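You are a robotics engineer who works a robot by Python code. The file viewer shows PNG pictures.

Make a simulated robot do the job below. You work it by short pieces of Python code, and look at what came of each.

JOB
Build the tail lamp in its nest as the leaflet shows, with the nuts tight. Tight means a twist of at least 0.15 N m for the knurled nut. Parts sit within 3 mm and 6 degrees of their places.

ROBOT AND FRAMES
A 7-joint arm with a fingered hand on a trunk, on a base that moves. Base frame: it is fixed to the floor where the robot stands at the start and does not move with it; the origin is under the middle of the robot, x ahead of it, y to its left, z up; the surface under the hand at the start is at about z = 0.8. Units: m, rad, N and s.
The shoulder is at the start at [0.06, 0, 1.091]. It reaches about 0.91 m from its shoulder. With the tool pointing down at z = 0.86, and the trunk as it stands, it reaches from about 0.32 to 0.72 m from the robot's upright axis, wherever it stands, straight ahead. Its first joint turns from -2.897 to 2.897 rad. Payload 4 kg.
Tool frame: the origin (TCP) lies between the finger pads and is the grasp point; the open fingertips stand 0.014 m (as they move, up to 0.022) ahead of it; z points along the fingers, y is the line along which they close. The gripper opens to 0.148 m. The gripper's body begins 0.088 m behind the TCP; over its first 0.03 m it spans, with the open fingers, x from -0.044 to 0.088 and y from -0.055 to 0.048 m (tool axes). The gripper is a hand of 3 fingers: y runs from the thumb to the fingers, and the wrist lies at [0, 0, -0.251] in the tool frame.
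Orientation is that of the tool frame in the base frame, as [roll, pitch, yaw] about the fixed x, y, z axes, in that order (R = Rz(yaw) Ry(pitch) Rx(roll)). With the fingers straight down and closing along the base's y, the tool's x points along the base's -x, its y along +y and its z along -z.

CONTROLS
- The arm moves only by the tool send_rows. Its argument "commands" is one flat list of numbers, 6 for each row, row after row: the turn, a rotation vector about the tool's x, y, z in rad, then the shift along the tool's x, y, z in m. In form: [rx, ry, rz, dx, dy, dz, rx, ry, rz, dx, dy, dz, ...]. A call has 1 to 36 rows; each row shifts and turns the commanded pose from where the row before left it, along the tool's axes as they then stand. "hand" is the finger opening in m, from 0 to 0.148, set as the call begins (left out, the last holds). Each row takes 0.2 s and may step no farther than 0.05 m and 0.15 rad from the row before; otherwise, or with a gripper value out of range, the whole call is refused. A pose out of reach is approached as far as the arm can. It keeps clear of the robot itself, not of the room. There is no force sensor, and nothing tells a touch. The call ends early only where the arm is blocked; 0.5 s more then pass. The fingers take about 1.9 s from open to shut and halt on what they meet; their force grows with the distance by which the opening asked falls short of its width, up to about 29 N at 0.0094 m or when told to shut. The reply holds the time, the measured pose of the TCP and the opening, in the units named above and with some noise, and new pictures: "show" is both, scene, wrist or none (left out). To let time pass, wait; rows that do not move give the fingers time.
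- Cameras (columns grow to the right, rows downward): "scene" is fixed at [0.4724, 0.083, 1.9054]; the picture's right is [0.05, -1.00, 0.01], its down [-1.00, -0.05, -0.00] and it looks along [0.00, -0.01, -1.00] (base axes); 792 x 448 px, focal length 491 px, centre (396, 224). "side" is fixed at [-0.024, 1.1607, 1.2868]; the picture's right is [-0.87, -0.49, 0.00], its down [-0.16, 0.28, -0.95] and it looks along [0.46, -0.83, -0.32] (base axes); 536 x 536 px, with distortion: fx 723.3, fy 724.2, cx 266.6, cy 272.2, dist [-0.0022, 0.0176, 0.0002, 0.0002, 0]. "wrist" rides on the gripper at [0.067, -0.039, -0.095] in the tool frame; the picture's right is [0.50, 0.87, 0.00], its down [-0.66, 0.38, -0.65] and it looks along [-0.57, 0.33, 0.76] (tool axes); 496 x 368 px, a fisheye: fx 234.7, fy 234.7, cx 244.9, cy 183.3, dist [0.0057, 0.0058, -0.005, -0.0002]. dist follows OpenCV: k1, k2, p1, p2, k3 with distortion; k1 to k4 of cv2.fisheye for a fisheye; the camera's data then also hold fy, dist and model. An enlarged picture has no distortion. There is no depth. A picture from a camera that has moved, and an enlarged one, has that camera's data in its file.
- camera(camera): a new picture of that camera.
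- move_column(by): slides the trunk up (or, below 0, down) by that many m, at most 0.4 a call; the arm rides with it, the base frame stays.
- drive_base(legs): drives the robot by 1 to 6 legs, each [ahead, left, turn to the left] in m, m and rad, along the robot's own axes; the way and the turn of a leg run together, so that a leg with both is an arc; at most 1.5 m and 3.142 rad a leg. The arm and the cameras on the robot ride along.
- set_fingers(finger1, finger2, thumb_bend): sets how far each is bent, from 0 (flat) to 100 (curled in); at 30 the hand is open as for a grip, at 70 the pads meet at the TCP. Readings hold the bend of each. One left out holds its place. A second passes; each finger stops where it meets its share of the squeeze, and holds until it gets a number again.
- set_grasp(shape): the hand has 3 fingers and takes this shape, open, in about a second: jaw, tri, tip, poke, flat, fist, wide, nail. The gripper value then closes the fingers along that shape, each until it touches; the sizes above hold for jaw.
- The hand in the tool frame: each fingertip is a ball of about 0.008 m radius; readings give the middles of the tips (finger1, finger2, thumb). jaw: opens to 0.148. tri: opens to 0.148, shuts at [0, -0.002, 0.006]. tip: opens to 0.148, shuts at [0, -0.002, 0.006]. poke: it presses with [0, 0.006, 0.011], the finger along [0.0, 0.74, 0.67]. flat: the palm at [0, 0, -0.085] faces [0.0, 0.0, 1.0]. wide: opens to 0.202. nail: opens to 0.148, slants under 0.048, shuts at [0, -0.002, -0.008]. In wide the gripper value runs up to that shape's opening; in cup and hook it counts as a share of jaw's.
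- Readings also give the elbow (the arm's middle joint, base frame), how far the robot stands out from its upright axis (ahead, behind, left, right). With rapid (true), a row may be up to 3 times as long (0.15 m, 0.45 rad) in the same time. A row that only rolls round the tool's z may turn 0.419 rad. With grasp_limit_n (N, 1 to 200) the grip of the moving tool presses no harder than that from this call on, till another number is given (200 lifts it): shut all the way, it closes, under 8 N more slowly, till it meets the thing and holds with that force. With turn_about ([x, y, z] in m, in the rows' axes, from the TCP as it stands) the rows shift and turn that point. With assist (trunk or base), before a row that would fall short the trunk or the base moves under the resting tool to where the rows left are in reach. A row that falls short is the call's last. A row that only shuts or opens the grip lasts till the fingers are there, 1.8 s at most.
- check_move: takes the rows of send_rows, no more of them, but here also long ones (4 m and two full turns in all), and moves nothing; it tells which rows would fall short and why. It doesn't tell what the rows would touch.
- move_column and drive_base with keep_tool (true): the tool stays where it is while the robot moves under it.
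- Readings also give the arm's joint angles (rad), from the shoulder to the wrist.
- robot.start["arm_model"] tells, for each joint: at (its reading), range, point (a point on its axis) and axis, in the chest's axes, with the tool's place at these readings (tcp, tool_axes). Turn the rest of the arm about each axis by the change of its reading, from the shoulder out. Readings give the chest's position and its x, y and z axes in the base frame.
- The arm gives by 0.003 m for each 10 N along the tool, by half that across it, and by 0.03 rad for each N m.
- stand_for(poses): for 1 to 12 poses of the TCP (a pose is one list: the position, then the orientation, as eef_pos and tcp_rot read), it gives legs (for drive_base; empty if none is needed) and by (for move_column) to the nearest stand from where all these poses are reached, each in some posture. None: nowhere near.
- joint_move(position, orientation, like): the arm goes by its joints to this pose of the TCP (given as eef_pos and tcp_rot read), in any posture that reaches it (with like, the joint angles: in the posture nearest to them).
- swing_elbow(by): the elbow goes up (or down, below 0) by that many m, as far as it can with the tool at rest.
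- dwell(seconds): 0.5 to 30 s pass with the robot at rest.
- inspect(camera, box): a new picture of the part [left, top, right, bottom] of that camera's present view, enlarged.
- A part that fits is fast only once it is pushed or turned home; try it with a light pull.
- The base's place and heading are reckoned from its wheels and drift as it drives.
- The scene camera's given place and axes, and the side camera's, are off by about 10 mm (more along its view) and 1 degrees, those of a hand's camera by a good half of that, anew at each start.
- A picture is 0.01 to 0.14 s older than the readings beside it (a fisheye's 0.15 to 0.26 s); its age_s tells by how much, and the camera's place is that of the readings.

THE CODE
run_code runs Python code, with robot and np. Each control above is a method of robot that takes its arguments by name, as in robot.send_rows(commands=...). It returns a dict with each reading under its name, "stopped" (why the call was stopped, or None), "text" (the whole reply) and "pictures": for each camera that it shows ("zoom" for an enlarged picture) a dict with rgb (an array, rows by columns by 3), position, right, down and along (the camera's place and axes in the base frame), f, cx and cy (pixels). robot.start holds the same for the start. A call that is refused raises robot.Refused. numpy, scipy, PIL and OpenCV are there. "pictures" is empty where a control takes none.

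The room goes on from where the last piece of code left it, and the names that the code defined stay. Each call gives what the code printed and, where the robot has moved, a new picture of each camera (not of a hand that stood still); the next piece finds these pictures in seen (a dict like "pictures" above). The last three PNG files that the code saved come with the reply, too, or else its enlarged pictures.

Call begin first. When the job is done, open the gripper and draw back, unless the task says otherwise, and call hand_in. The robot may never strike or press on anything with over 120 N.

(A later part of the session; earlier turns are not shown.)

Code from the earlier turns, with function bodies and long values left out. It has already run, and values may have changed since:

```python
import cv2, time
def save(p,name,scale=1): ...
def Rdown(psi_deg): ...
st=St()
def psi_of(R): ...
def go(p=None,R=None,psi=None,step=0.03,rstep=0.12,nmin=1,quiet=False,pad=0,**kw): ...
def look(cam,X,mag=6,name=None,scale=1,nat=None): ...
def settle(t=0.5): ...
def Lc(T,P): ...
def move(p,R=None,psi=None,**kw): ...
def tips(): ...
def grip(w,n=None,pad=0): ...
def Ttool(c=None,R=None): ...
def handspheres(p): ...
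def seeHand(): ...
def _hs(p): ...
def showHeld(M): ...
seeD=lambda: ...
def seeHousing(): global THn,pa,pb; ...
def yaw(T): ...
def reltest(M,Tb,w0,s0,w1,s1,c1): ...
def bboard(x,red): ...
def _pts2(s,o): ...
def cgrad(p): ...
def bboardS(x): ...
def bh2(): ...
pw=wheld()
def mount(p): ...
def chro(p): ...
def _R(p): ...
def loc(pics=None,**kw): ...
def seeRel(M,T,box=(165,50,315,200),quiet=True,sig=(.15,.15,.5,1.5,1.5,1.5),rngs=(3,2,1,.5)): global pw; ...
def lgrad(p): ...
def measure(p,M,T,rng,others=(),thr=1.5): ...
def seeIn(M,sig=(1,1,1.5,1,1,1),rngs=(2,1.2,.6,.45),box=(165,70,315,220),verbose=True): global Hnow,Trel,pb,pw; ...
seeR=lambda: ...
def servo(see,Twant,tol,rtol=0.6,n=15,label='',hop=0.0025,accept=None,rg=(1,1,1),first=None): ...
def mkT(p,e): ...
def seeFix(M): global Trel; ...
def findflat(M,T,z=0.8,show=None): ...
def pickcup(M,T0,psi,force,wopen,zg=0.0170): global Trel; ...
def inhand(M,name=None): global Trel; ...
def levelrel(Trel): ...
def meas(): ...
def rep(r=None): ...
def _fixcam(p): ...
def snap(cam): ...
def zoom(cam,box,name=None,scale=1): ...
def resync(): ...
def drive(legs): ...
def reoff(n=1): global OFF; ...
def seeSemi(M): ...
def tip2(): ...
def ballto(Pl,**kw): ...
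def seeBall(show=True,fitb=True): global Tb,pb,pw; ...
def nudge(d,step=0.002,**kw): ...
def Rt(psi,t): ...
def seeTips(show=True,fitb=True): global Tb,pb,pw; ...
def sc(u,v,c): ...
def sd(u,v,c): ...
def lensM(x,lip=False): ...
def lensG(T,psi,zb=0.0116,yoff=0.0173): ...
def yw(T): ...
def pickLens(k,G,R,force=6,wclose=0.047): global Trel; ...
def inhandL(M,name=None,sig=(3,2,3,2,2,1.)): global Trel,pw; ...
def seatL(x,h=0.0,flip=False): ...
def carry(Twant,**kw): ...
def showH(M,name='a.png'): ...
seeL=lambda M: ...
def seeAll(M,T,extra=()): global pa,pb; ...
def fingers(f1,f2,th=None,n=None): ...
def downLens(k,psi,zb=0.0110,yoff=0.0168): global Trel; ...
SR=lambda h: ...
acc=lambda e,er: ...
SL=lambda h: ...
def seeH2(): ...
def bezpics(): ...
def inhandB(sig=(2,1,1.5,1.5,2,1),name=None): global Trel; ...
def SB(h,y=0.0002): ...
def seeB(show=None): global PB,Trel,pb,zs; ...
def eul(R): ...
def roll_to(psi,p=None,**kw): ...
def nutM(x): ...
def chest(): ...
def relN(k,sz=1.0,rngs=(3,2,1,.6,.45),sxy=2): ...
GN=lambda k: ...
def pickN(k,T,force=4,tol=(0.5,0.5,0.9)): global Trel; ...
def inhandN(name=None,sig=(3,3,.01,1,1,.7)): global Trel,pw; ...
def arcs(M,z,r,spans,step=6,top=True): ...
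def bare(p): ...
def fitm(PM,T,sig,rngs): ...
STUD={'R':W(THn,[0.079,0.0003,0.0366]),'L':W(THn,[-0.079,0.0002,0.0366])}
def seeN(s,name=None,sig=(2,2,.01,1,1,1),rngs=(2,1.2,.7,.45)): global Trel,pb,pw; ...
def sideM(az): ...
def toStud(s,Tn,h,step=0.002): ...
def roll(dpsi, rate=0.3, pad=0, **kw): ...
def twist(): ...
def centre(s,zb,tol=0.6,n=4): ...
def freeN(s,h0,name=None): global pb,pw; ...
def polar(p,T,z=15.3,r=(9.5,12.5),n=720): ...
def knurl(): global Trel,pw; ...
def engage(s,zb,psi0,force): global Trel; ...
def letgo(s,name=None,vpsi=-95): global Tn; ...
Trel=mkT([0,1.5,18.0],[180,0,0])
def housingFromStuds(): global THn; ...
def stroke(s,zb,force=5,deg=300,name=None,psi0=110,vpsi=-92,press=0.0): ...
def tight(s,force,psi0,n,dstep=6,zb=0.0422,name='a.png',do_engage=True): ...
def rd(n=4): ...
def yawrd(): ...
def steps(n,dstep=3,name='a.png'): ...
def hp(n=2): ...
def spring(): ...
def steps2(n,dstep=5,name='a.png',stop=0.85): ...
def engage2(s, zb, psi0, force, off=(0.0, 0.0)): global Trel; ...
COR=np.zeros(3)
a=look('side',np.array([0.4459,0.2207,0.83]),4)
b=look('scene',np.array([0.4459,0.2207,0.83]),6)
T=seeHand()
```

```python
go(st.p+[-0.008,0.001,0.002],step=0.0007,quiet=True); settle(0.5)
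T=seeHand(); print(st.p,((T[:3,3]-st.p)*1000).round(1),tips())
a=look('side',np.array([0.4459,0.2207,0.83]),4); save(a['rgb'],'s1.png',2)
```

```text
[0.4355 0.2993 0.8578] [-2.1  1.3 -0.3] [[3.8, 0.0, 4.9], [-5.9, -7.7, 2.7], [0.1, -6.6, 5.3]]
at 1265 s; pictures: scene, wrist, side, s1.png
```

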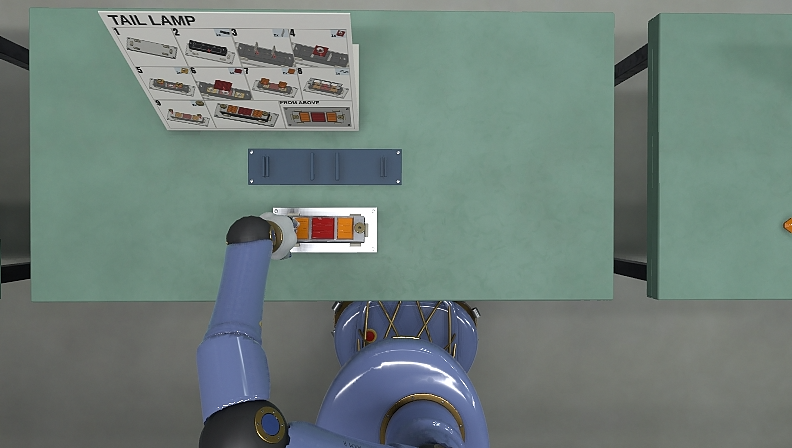

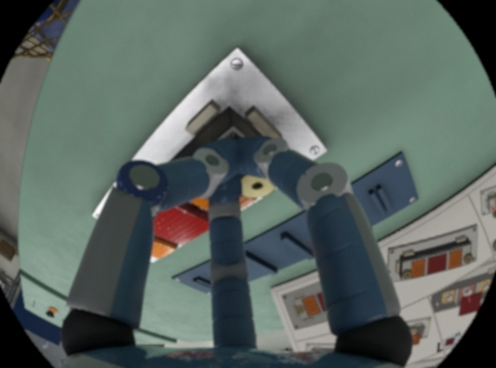

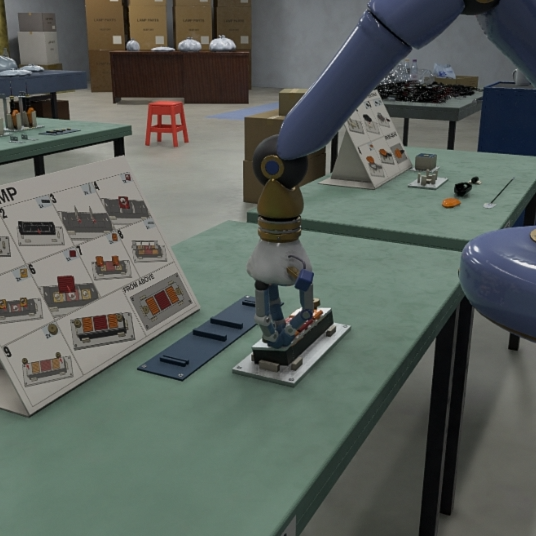

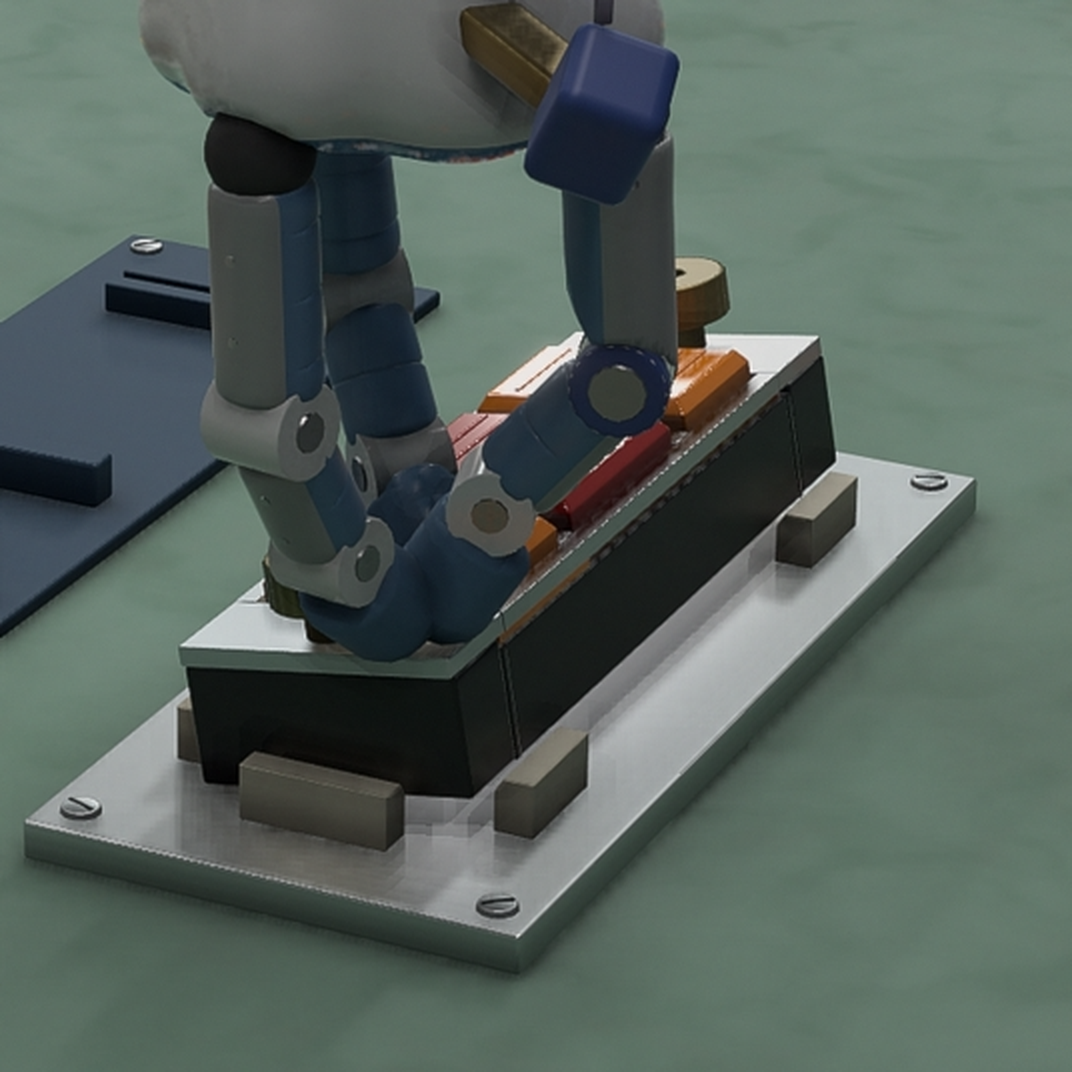

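```python
go(st.p+[-0.014,0.002,0.0],step=0.0007,quiet=True); settle(0.5)
T=seeHand(); print(st.p,((T[:3,3]-st.p)*1000).round(1),tips())
a=look('side',np.array([0.4459,0.2207,0.83]),4); save(a['rgb'],'s1.png',2)
```

```text
[0.4215 0.3013 0.8578] [ 0.9 -0.4 -0.1] [[-8.4, 2.5, 0.2], [-6.7, -10.1, 2.8], [0.1, -6.6, 5.3]]
at 1270 s; pictures: scene, wrist, side, s1.png
```

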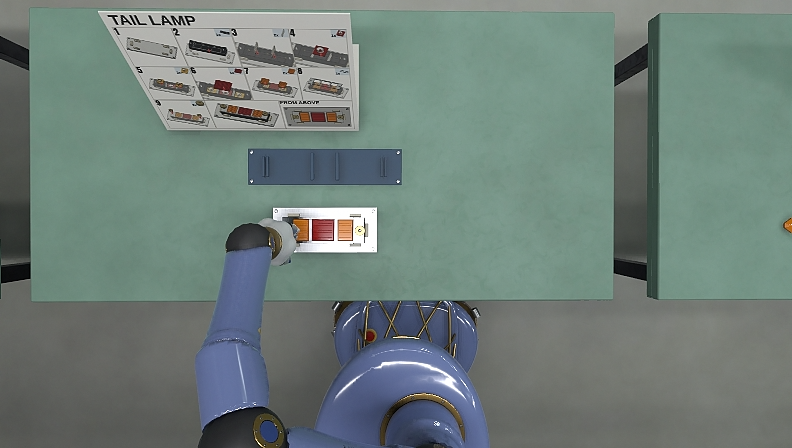

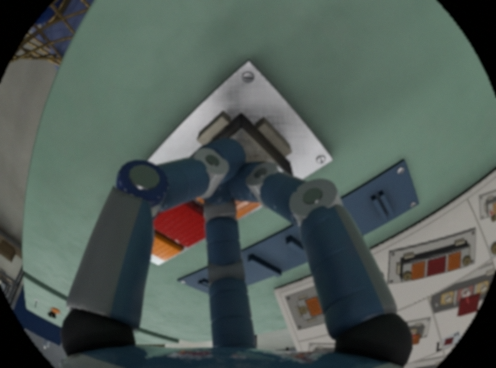

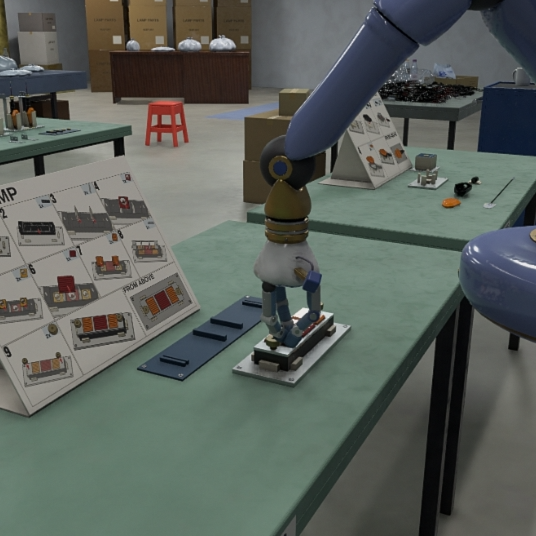

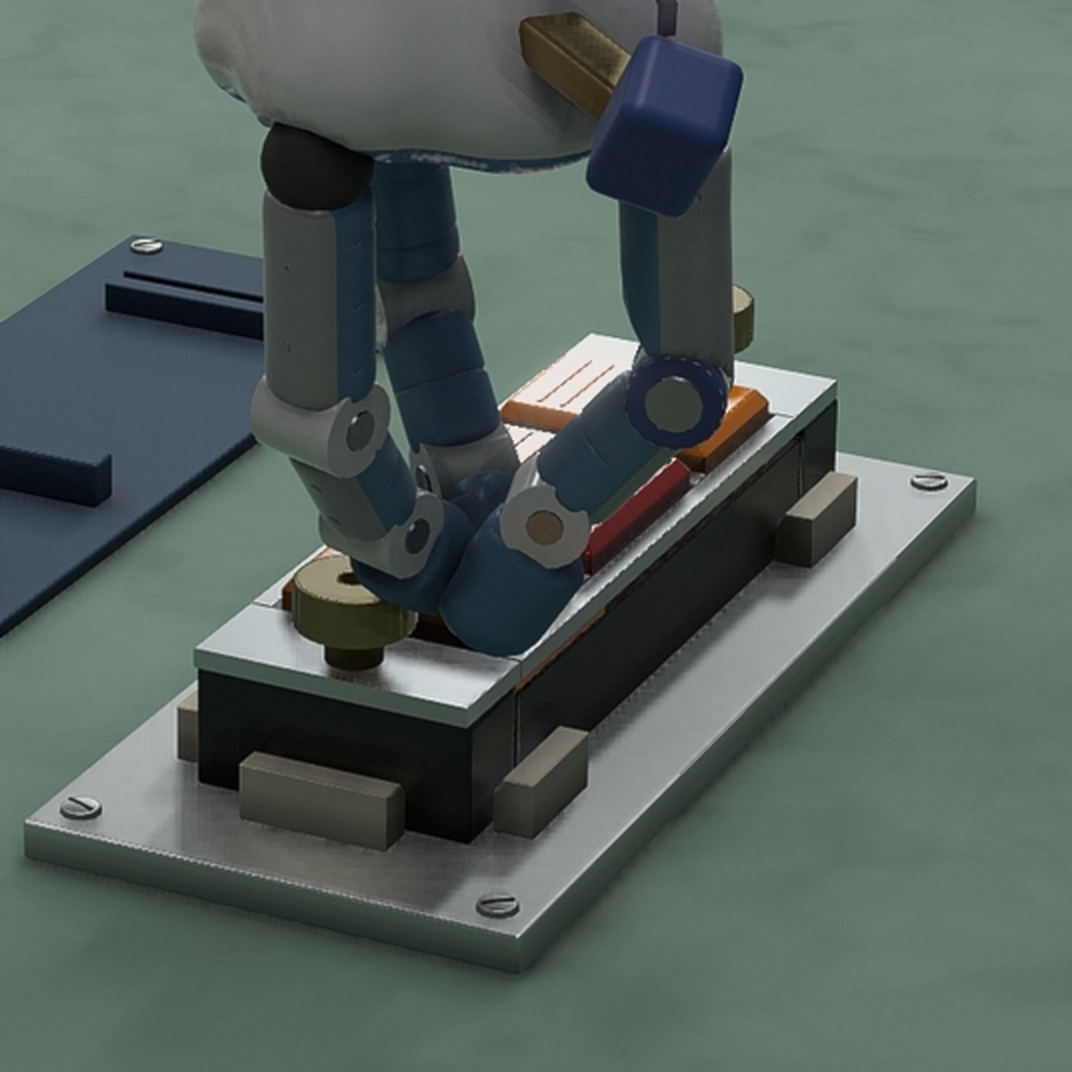

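```python
go(st.p+[-0.002,0,0.012],step=0.002,quiet=True); go(st.p+[0,0,0.025],step=0.008,quiet=True)
grip(0.033,10); settle(0.5)
roll(-92-st.psi,rate=0.35,pad=1)
move([STUD['L'][0],STUD['L'][1],0.808+0.0415+0.006+0.018],psi=-92,step=0.008,pad=2,quiet=True); settle()
Tn=freeN('L',-0.0086,'a.png')
a=look('side',np.array([0.4459,0.2207,0.83]),4); save(a['rgb'],'s1.png',2)
```

```text
grip t 1274.0 w 0.0334 [61.0, 61.0, 61.0] [[20.2, 12.5, 4.9], [-21.4, 11.8, 6.4], [0.1, -23.9, 6.0]]
free nut - stud [ 0.05 -0.13 -8.73] tilt [-0.1  0.4]
at 1277 s; pictures: scene, wrist, side, a.png, s1.png
```

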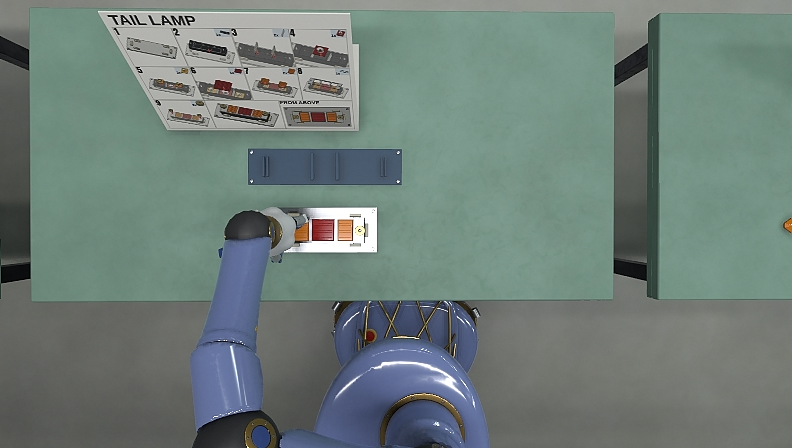

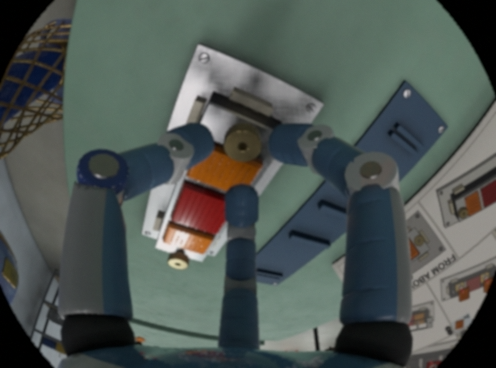

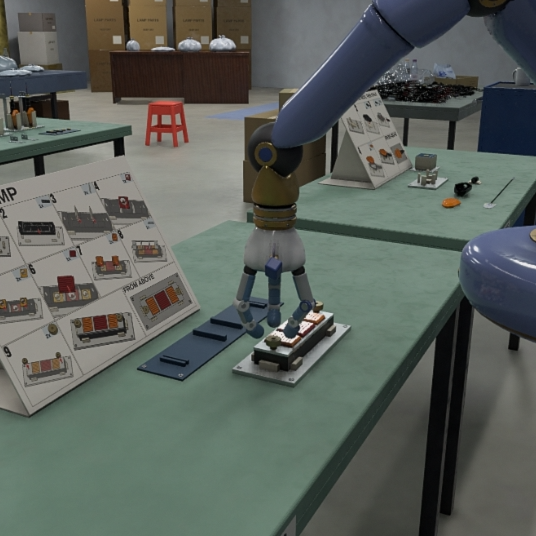

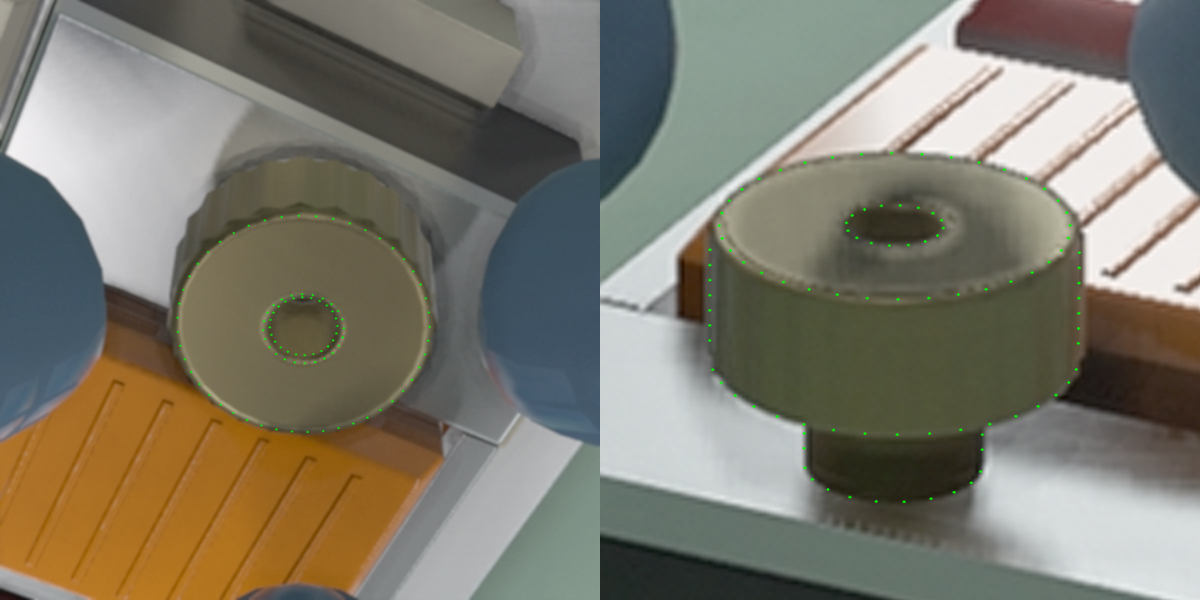

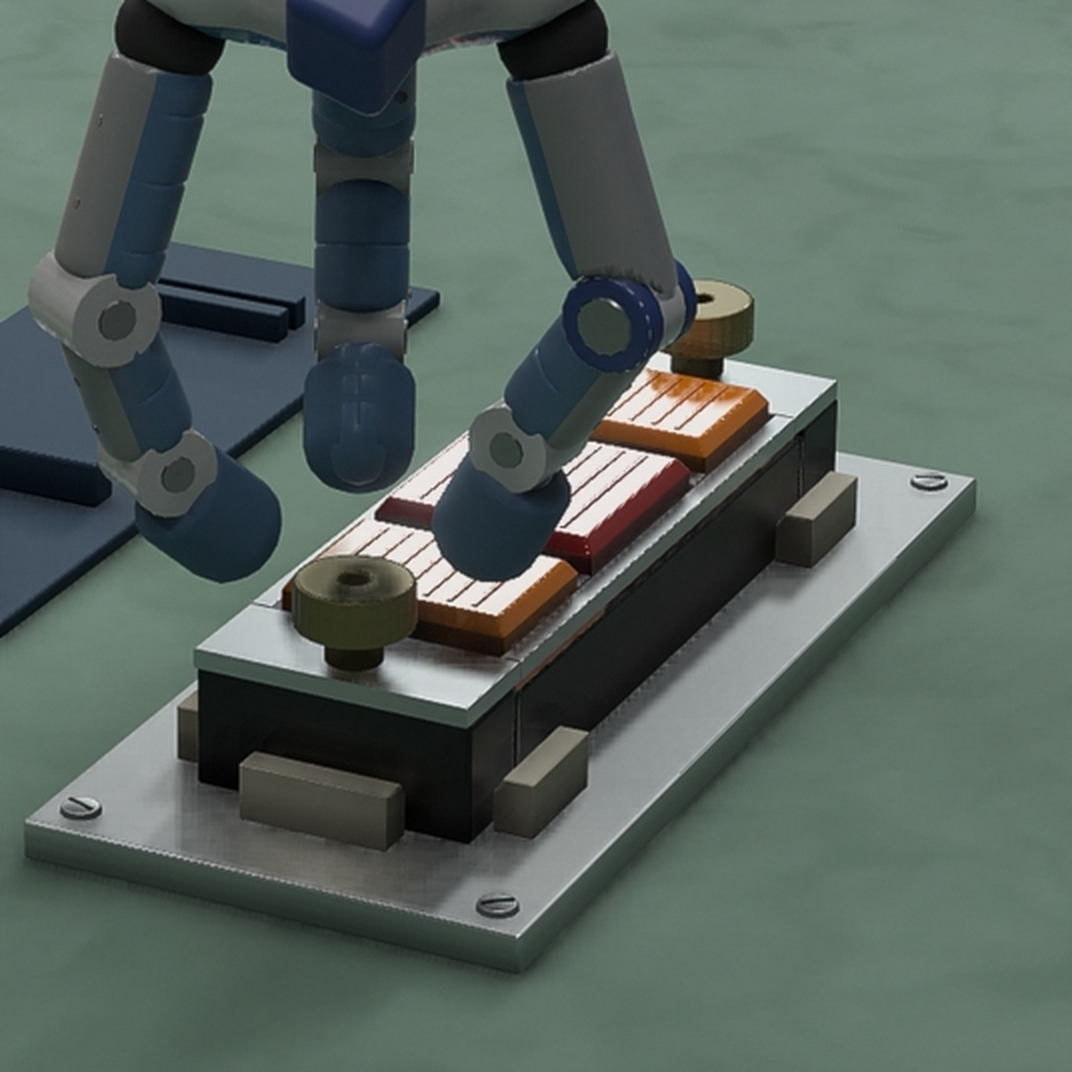

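```python
def engage3(s,zb,psi0,w,off=(0.9,-0.2)):
    global Trel
    roll(psi0-st.psi,rate=0.35,pad=1)
    R=Rdown(psi0); o=R@np.array([off[0],off[1],0])/1000
    P=np.array([STUD[s][0],STUD[s][1],0.808+zb+0.006])-o
    move(P+[0,0,0.0003]+COR,psi=psi0,step=0.004,pad=2,quiet=True)
    T,ok=servo(seeH2,Ttool(P,R),[0.45,0.45,0.6],rtol=1.0,n=5,rg=(1,1,0),hop=0)
    COR[:]=0.5*COR+0.5*(st.p-P-[0,0,0.0003])
    Trel=mkT(Lc(T,Tn[:3,3])*1000,[180,0,0]); print('before',(Trel[:3,3]*1000).round(1))
    grip(w,26); settle(1.0); print(twist(),knurl())
def steps3(n,dstep=3,name='a.png',stop=0.8):
    strips=[]; c0=None
    for i in range(n+1):
        if i: roll(-dstep,rate=0.03); settle(0.5)
        T=seeHand(); lag=psi_of(T[:3,:3])-st.psi; d=(T[:3,3]-st.p)*1000
        k=knurl(); Tq=Ttool(*pw['tcp'])@Trel; print('  ',round(st.psi,1),'lag %.2f'%lag,d.round(1),k,st.r['gripper_width'])
        im=polar(pw,Tq,r=(9.8,12.8)); im=np.hstack([im[:,0:130],im[:,230:390],im[:,450:610]]); strips.append((255*(im/255.)**0.6).astype(np.uint8))
        if c0 is None: c0=Trel[:2,3].copy(); d0=d.copy(); w0=st.r['gripper_width']
        if np.linalg.norm(Trel[:2,3]-c0)>0.003 or np.linalg.norm((d-d0)[:2])>2.6 or st.r['gripper_width']<w0-0.002: print('SLIP?'); break
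        if lag>stop: break
    save(np.vstack(strips),name,3 if n<=12 else 2)
engage3('L',0.0425,-42,0.0105)
steps3(7)
b=zoom('wrist',(183,98,306,221)); a=look('side',STUD['L'],8); save(np.hstack([cv2.resize(a['rgb'],(800,800)),cv2.resize(b['rgb'],(800,800))]),'s1.png')
```

```text
0 e mm [ 0.55 -0.27 -0.92] deg [-0.   -0.03  0.01] 
 1 e mm [ 0.27 -0.43  0.25] deg [-0.   -0.05  0.02] OK
before [ 0.7  0.2 20.4]
grip t 1282.7 w 0.0193 [67.0, 67.0, 65.0] [[13.1, 8.5, 4.9], [-11.0, 7.8, 4.0], [0.1, -15.1, 4.8]]
twist -0.3 r 15.0 c [0.5 0.5 4. ] knurl -3.9 (3.4) c [ 0.2  0.3 20.4]
   -42.0 lag 0.04 [-0.8  0.2 -0.6] knurl -4.0 (3.2) c [ 0.1  0.3 20.5] 0.0193
   -45.0 lag 0.01 [-1.  -0.1 -0.5] knurl -4.4 (1.6) c [ 0.5 -0.2 20.5] 0.0193
   -48.0 lag 0.23 [-0.8 -0.  -0.4] knurl 3.6 (0.3) c [ 1.  -0.4 20.4] 0.0193
   -51.0 lag 0.30 [-0.9 -0.3  1. ] knurl 3.4 (3.9) c [ 2.7  0.2 20.5] 0.0189
   -54.0 lag 0.33 [-0.5 -0.4  3.3] knurl 7.1 (2.1) c [ 3.9 -1.3 20.6] 0.0181
SLIP?
at 1289 s; pictures: scene, wrist, side, a.png, s1.png
```

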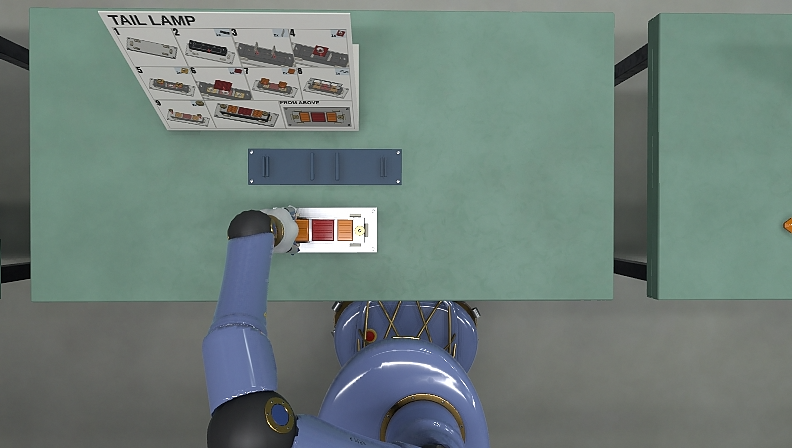

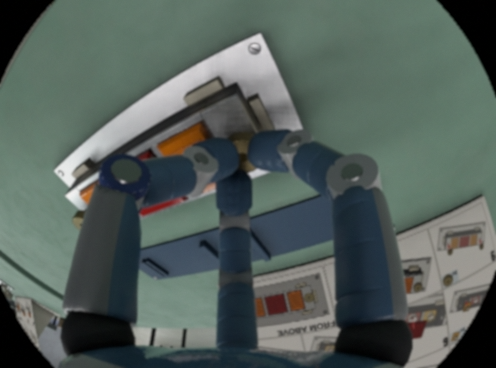

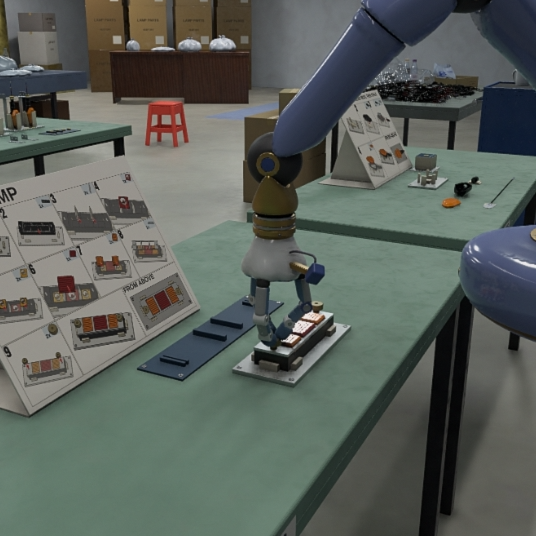

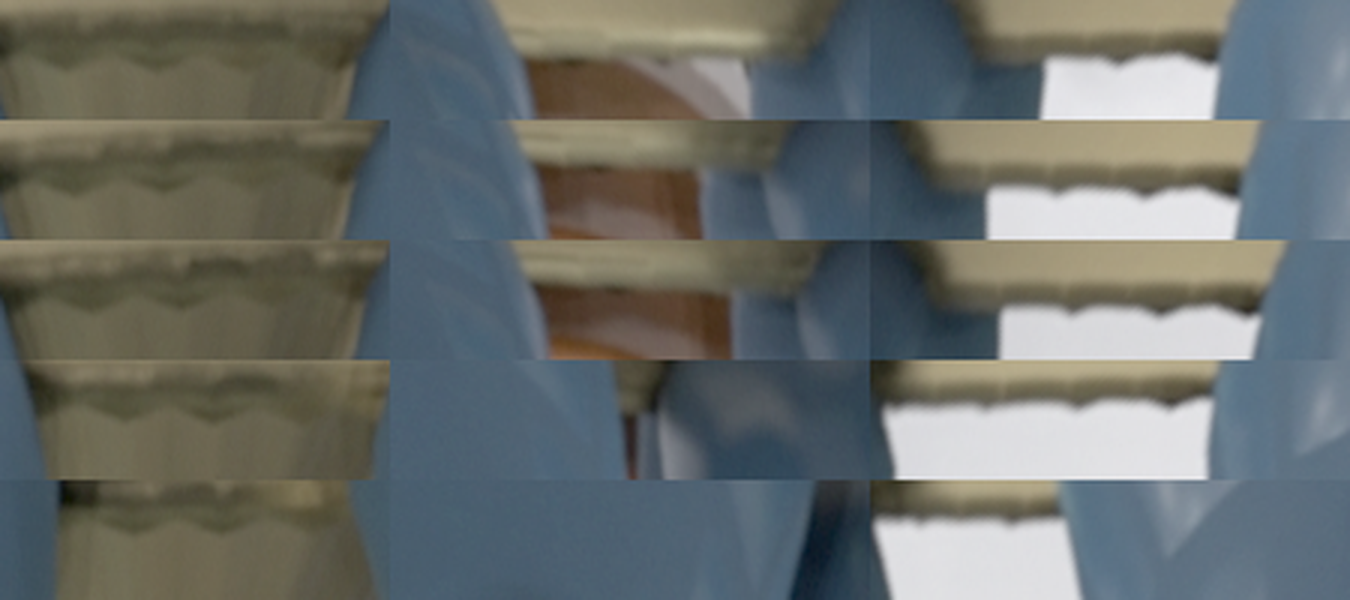

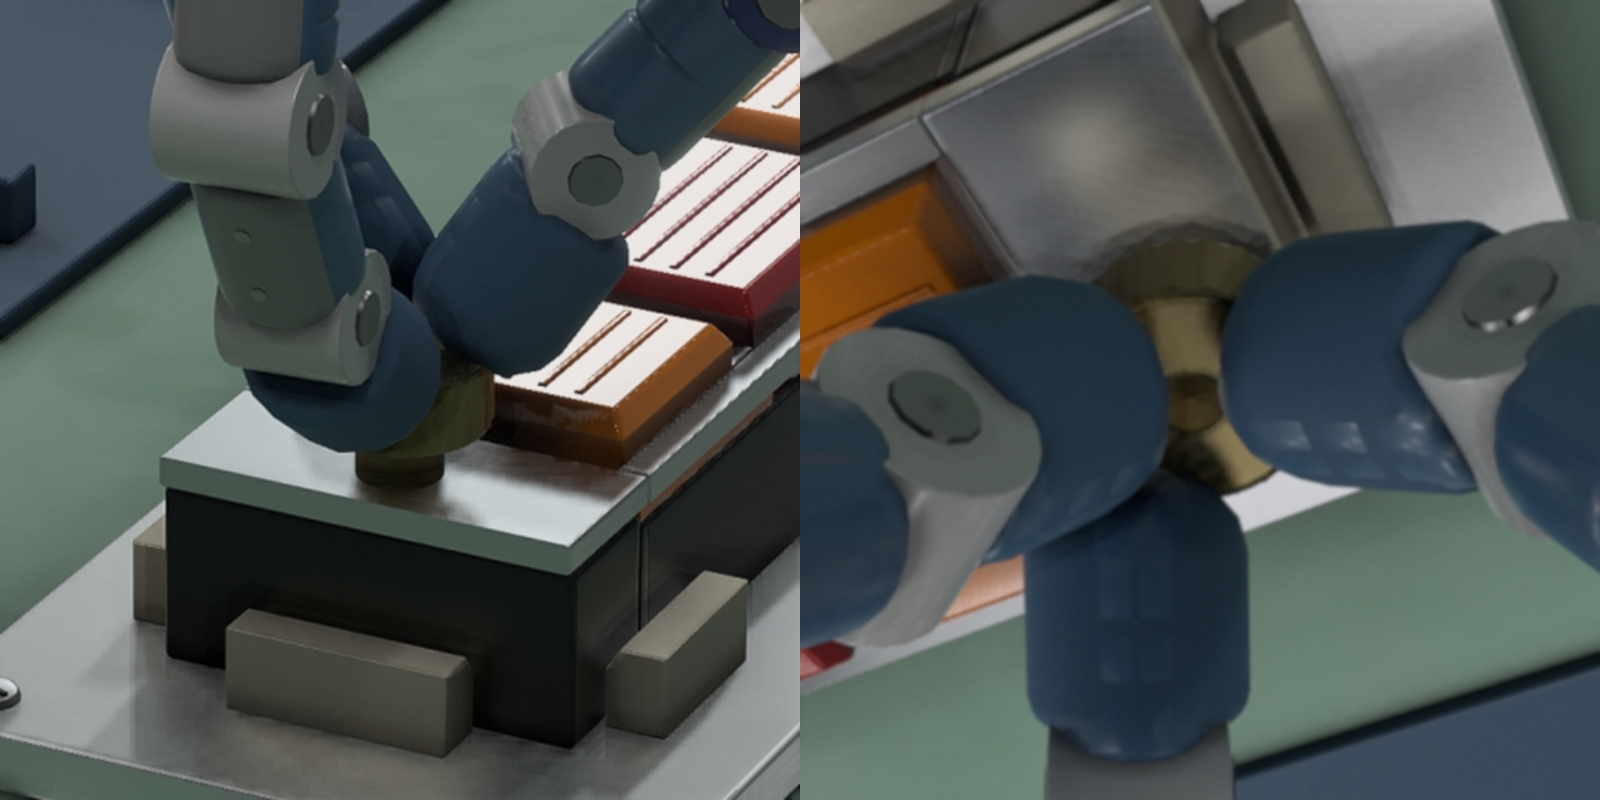

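```python
go(st.p+[0,0,0.016],step=0.003,quiet=True); grip(0.033,10); settle(0.5)
roll(-92-st.psi,rate=0.35,pad=1); settle()
Tn=freeN('L',-0.0086,'b.png')
engage3('L',0.0405,-48,0.0105,off=(0.3,0.2))
b=zoom('wrist',(183,98,306,221)); a=look('side',STUD['L'],8); save(np.hstack([cv2.resize(a['rgb'],(800,800)),cv2.resize(b['rgb'],(800,800))]),'s1.png')
```

```text
grip t 1291.4 w 0.0327 [61.0, 61.0, 61.0] [[20.9, 11.6, 5.4], [-20.9, 11.9, 6.2], [0.7, -25.4, 6.0]]
free nut - stud [-0.13 -0.07 -8.76] tilt [-0.1  0.3]
 0 e mm [-0.05 -0.41 -1.72] deg [ 0.18  0.18 -0.05] 
 1 e mm [-0.03 -0.84 -1.18] deg [ 0.26  0.19 -0.05] 
 2 e mm [-0.02 -0.98 -1.78] deg [ 0.25 -0.15 -0.05] 
 3 e mm [ 0.03  0.25 -1.48] deg [ 0.3  -0.14 -0.07] 
 4 e mm [ 0.03 -0.   -2.27] deg [ 0.39 -0.13 -0.05] 
before [ 0.3  0.3 21. ]
grip t 1303.2 w 0.0223 [67.0, 68.0, 65.0] [[14.1, 7.5, 4.6], [-13.1, 6.0, 2.8], [0.4, -15.7, 3.9]]
twist 1.5 r 15.3 c [ 0.5 -0.7  3.8] knurl 3.2 (0.7) c [-1.7  1.7 20.8]
at 1304 s; pictures: scene, wrist, side, b.png, s1.png
```

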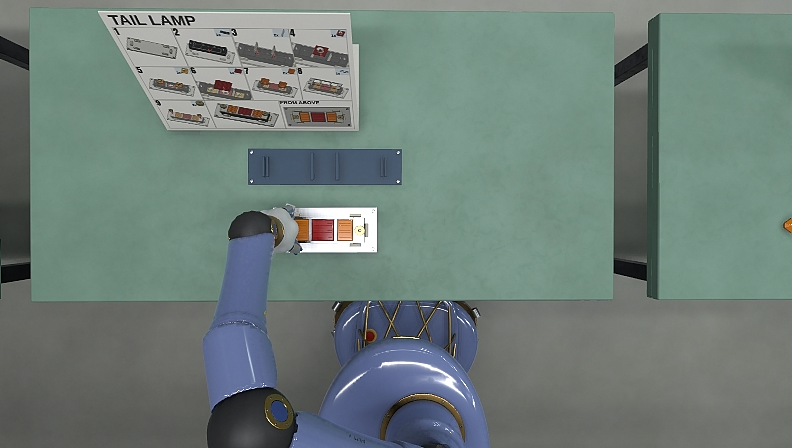

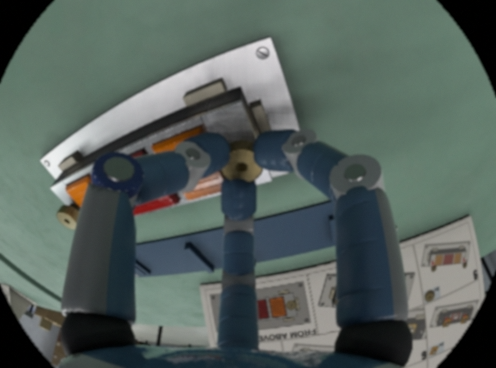

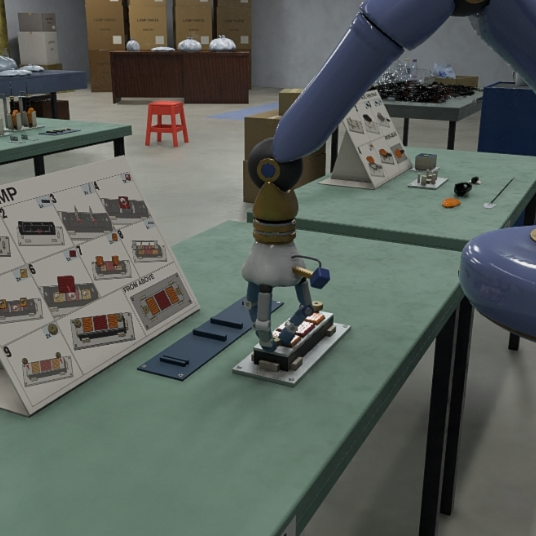

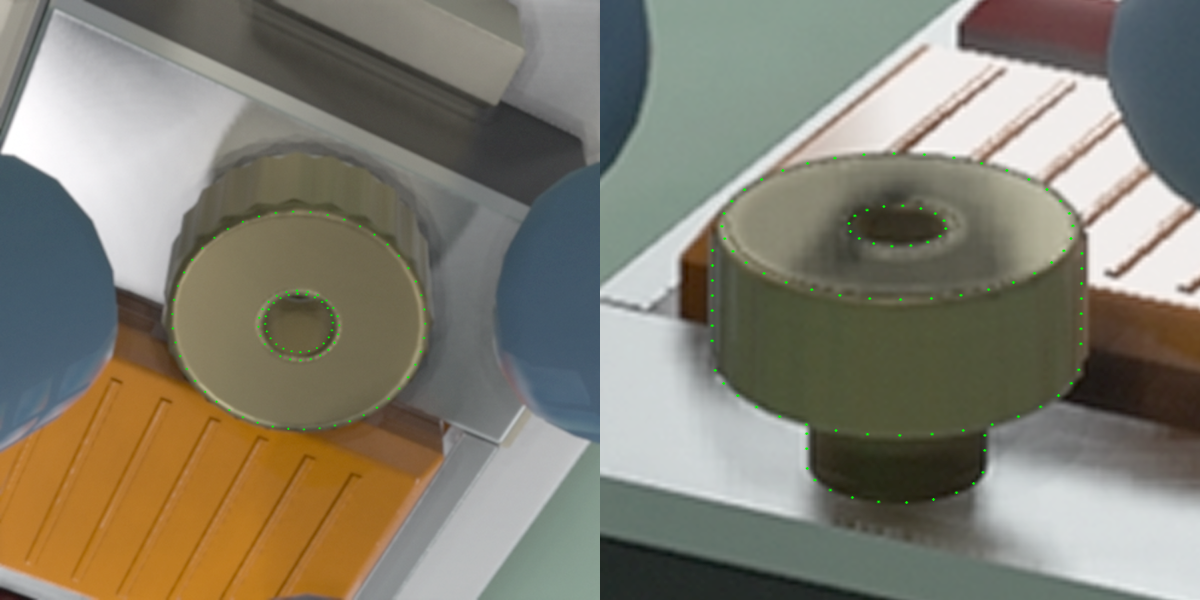

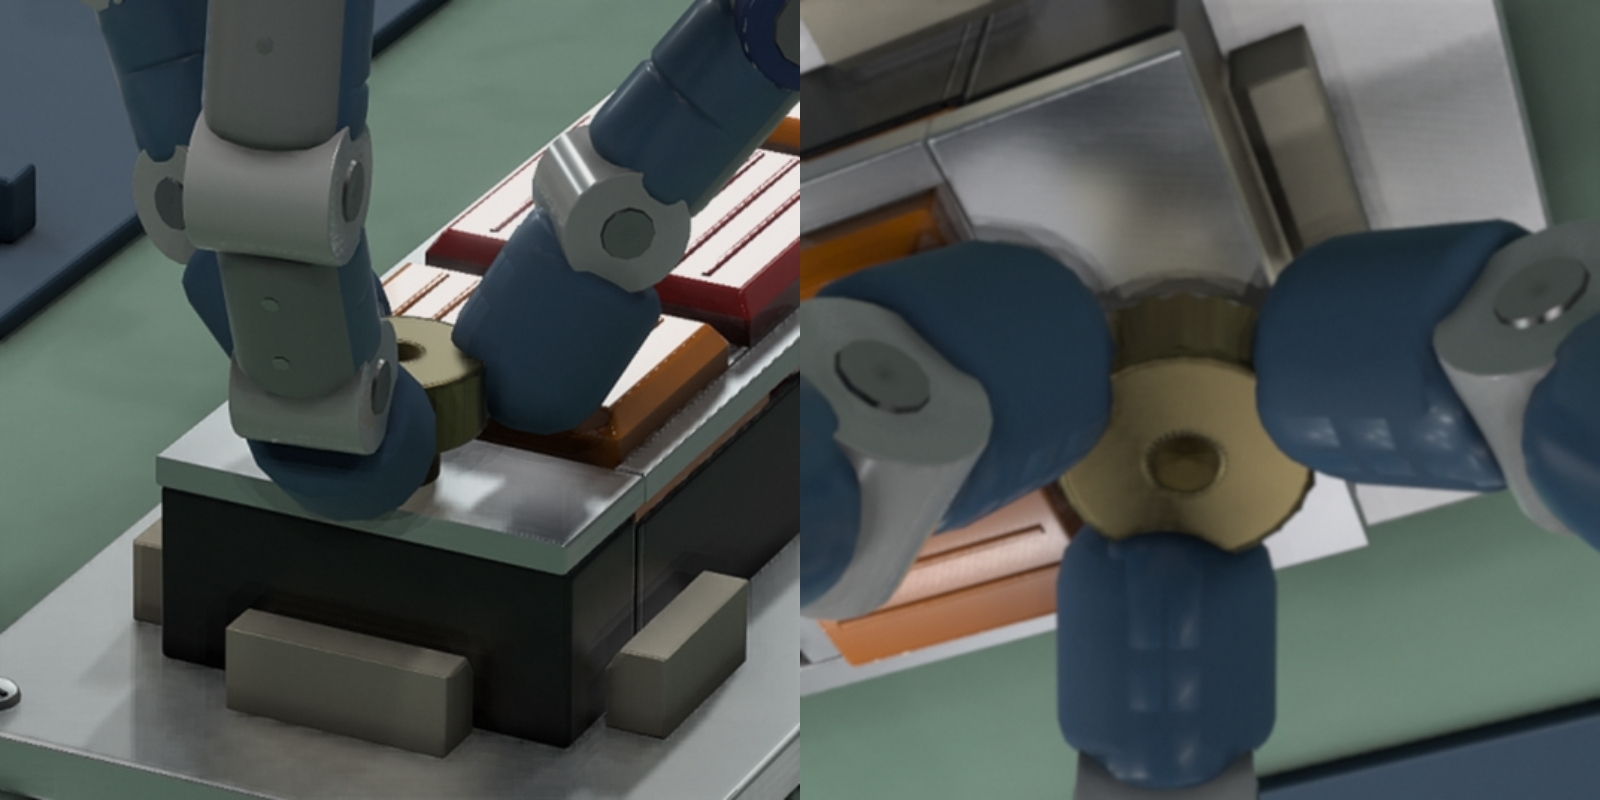

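```python
T=seeHand(); print(st.p,((T[:3,3]-st.p)*1000).round(1),T[:3,3])
grip(0.028,10)
go(np.array([st.p[0],st.p[1],0.868]),step=0.003,quiet=True); settle(0.5); grip(0.033,10)
roll(-92-st.psi,rate=0.35,pad=1); settle()
Tn=freeN('L',-0.0086,'b.png'); print(COR); COR=np.zeros(3)
```

```text
[0.4436 0.2991 0.8515] [-0.6 -0.3  1. ] [0.443  0.2988 0.8525]
grip t 1305.3 w 0.0285 [65.0, 66.0, 63.0] [[15.6, 9.7, 4.7], [-15.8, 6.9, 4.0], [0.8, -16.7, 4.0]]
grip t 1307.9 w 0.0329 [61.0, 61.0, 61.0] [[20.7, 11.9, 5.8], [-20.9, 12.0, 6.3], [-0.5, -23.7, 6.0]]
free nut - stud [ 0.02  0.54 -8.69] tilt [-0.   0.3]
[ 0.0005  0.0001 -0.0017]
at 1309 s; pictures: scene, wrist, side, b.png
```

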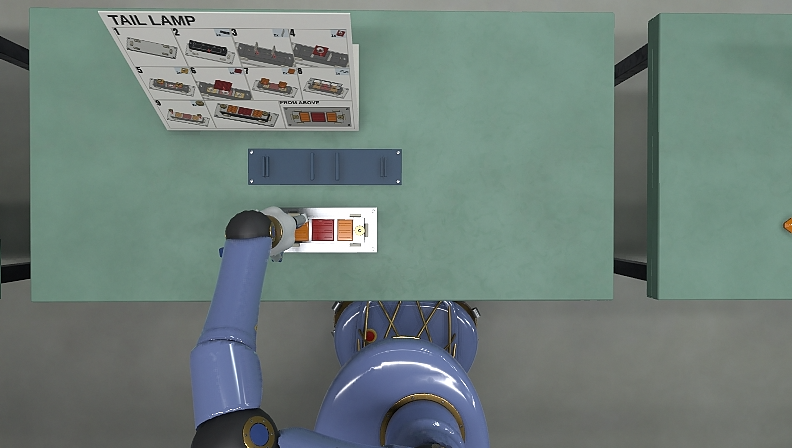

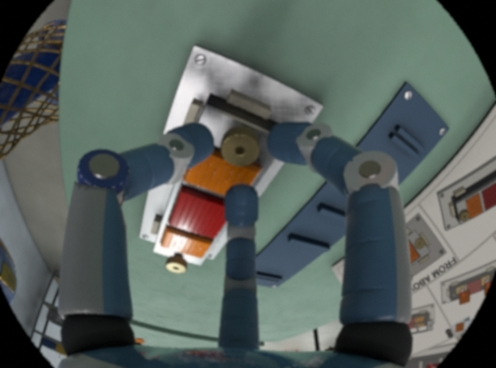

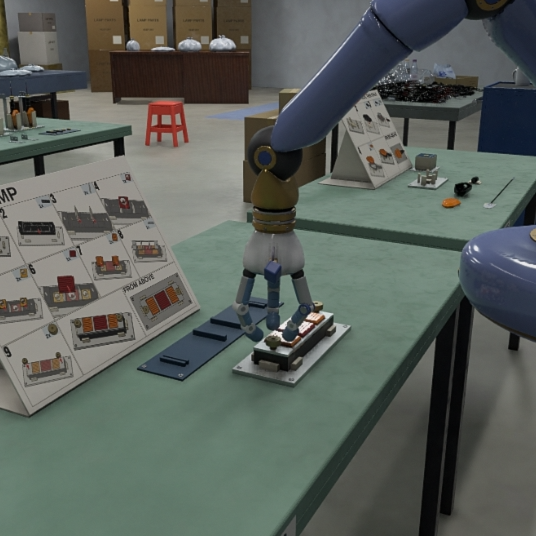

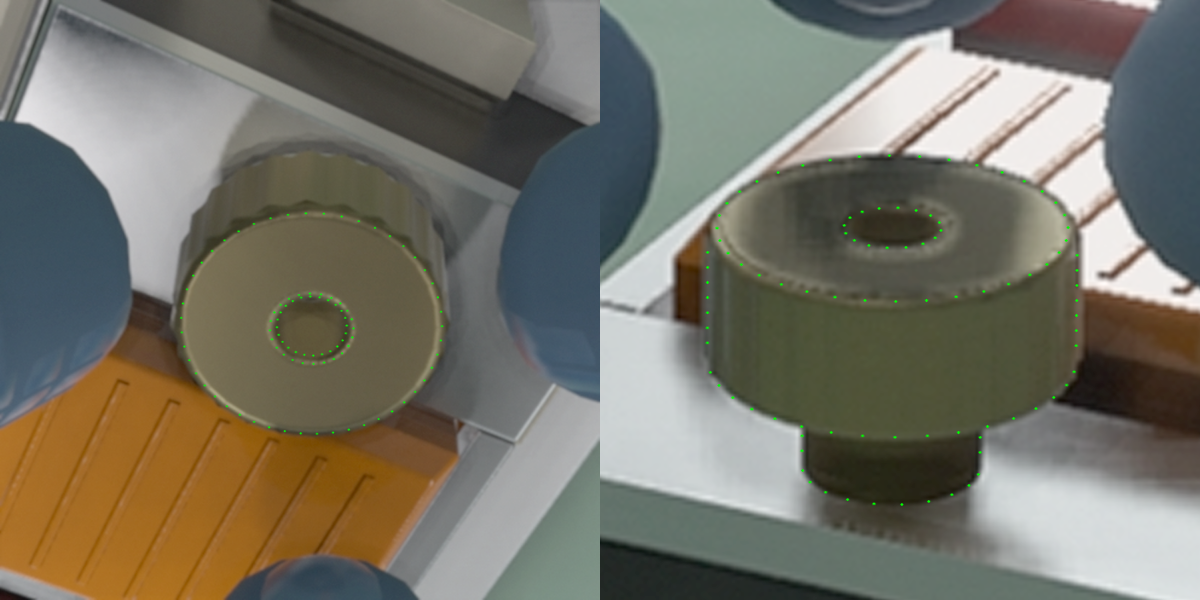

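```python
def engage4(s,psi0,w,off=(0.5,0.0),zb=0.0432,sink=0.003,force=26):
    global Trel
    roll(psi0-st.psi,rate=0.35,pad=1)
    R=Rdown(psi0); o=R@np.array([off[0],off[1],0])/1000
    P=np.array([STUD[s][0],STUD[s][1],0.808+zb+0.006])-o
    move(P+[0,0,0.0003]+COR,psi=psi0,step=0.004,pad=2,quiet=True)
    grip(0.027,10)
    T,ok=servo(seeH2,Ttool(P,R),[0.45,0.45,0.8],rtol=1.0,n=4,rg=(1,1,0),hop=0)
    COR[:]=0.5*COR+0.5*(st.p-P-[0,0,0.0003])
    go(st.p-[0,0,sink+(T[2,3]-P[2])],step=0.001,quiet=True); settle(0.5); T=seeHand()
    Trel=mkT(Lc(T,Tn[:3,3])*1000,[180,0,0]); print('before',(Trel[:3,3]*1000).round(1),((T[:3,3]-st.p)*1000).round(1),T[2,3])
    grip(w,force); settle(1.0); print(twist(),knurl())
engage4('L',-47,0.011)
b=zoom('wrist',(183,98,306,221)); a=look('side',STUD['L'],8); save(np.hstack([cv2.resize(a['rgb'],(800,800)),cv2.resize(b['rgb'],(800,800))]),'s1.png')
```

```text
grip t 1312.6 w 0.0283 [64.0, 64.0, 62.0] [[17.1, 9.9, 5.3], [-17.1, 9.8, 5.6], [-0.6, -20.6, 5.5]]
 0 e mm [ 0.65 -0.41 -1.09] deg [-0.2   0.02 -0.15] 
 1 e mm [ 0.25 -1.02 -0.05] deg [ 0.13  0.29 -0.14] 
 2 e mm [-0.29 -0.11  0.25] deg [ 0.13  0.28 -0.14] OK
before [ 0.5  0.2 20.2] [-1.  -0.2  2.2] 0.8560372638593768
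grip t 1318.1 w 0.0182 [66.0, 67.0, 65.0] [[13.9, 9.2, 5.1], [-13.2, 5.9, 3.5], [-0.5, -14.5, 4.5]]
twist 2.5 r 15.2 c [0.1 0.2 4.4] knurl 0.4 (1.4) c [ 0.3  1.1 20.2]
at 1319 s; pictures: scene, wrist, side, s1.png
```

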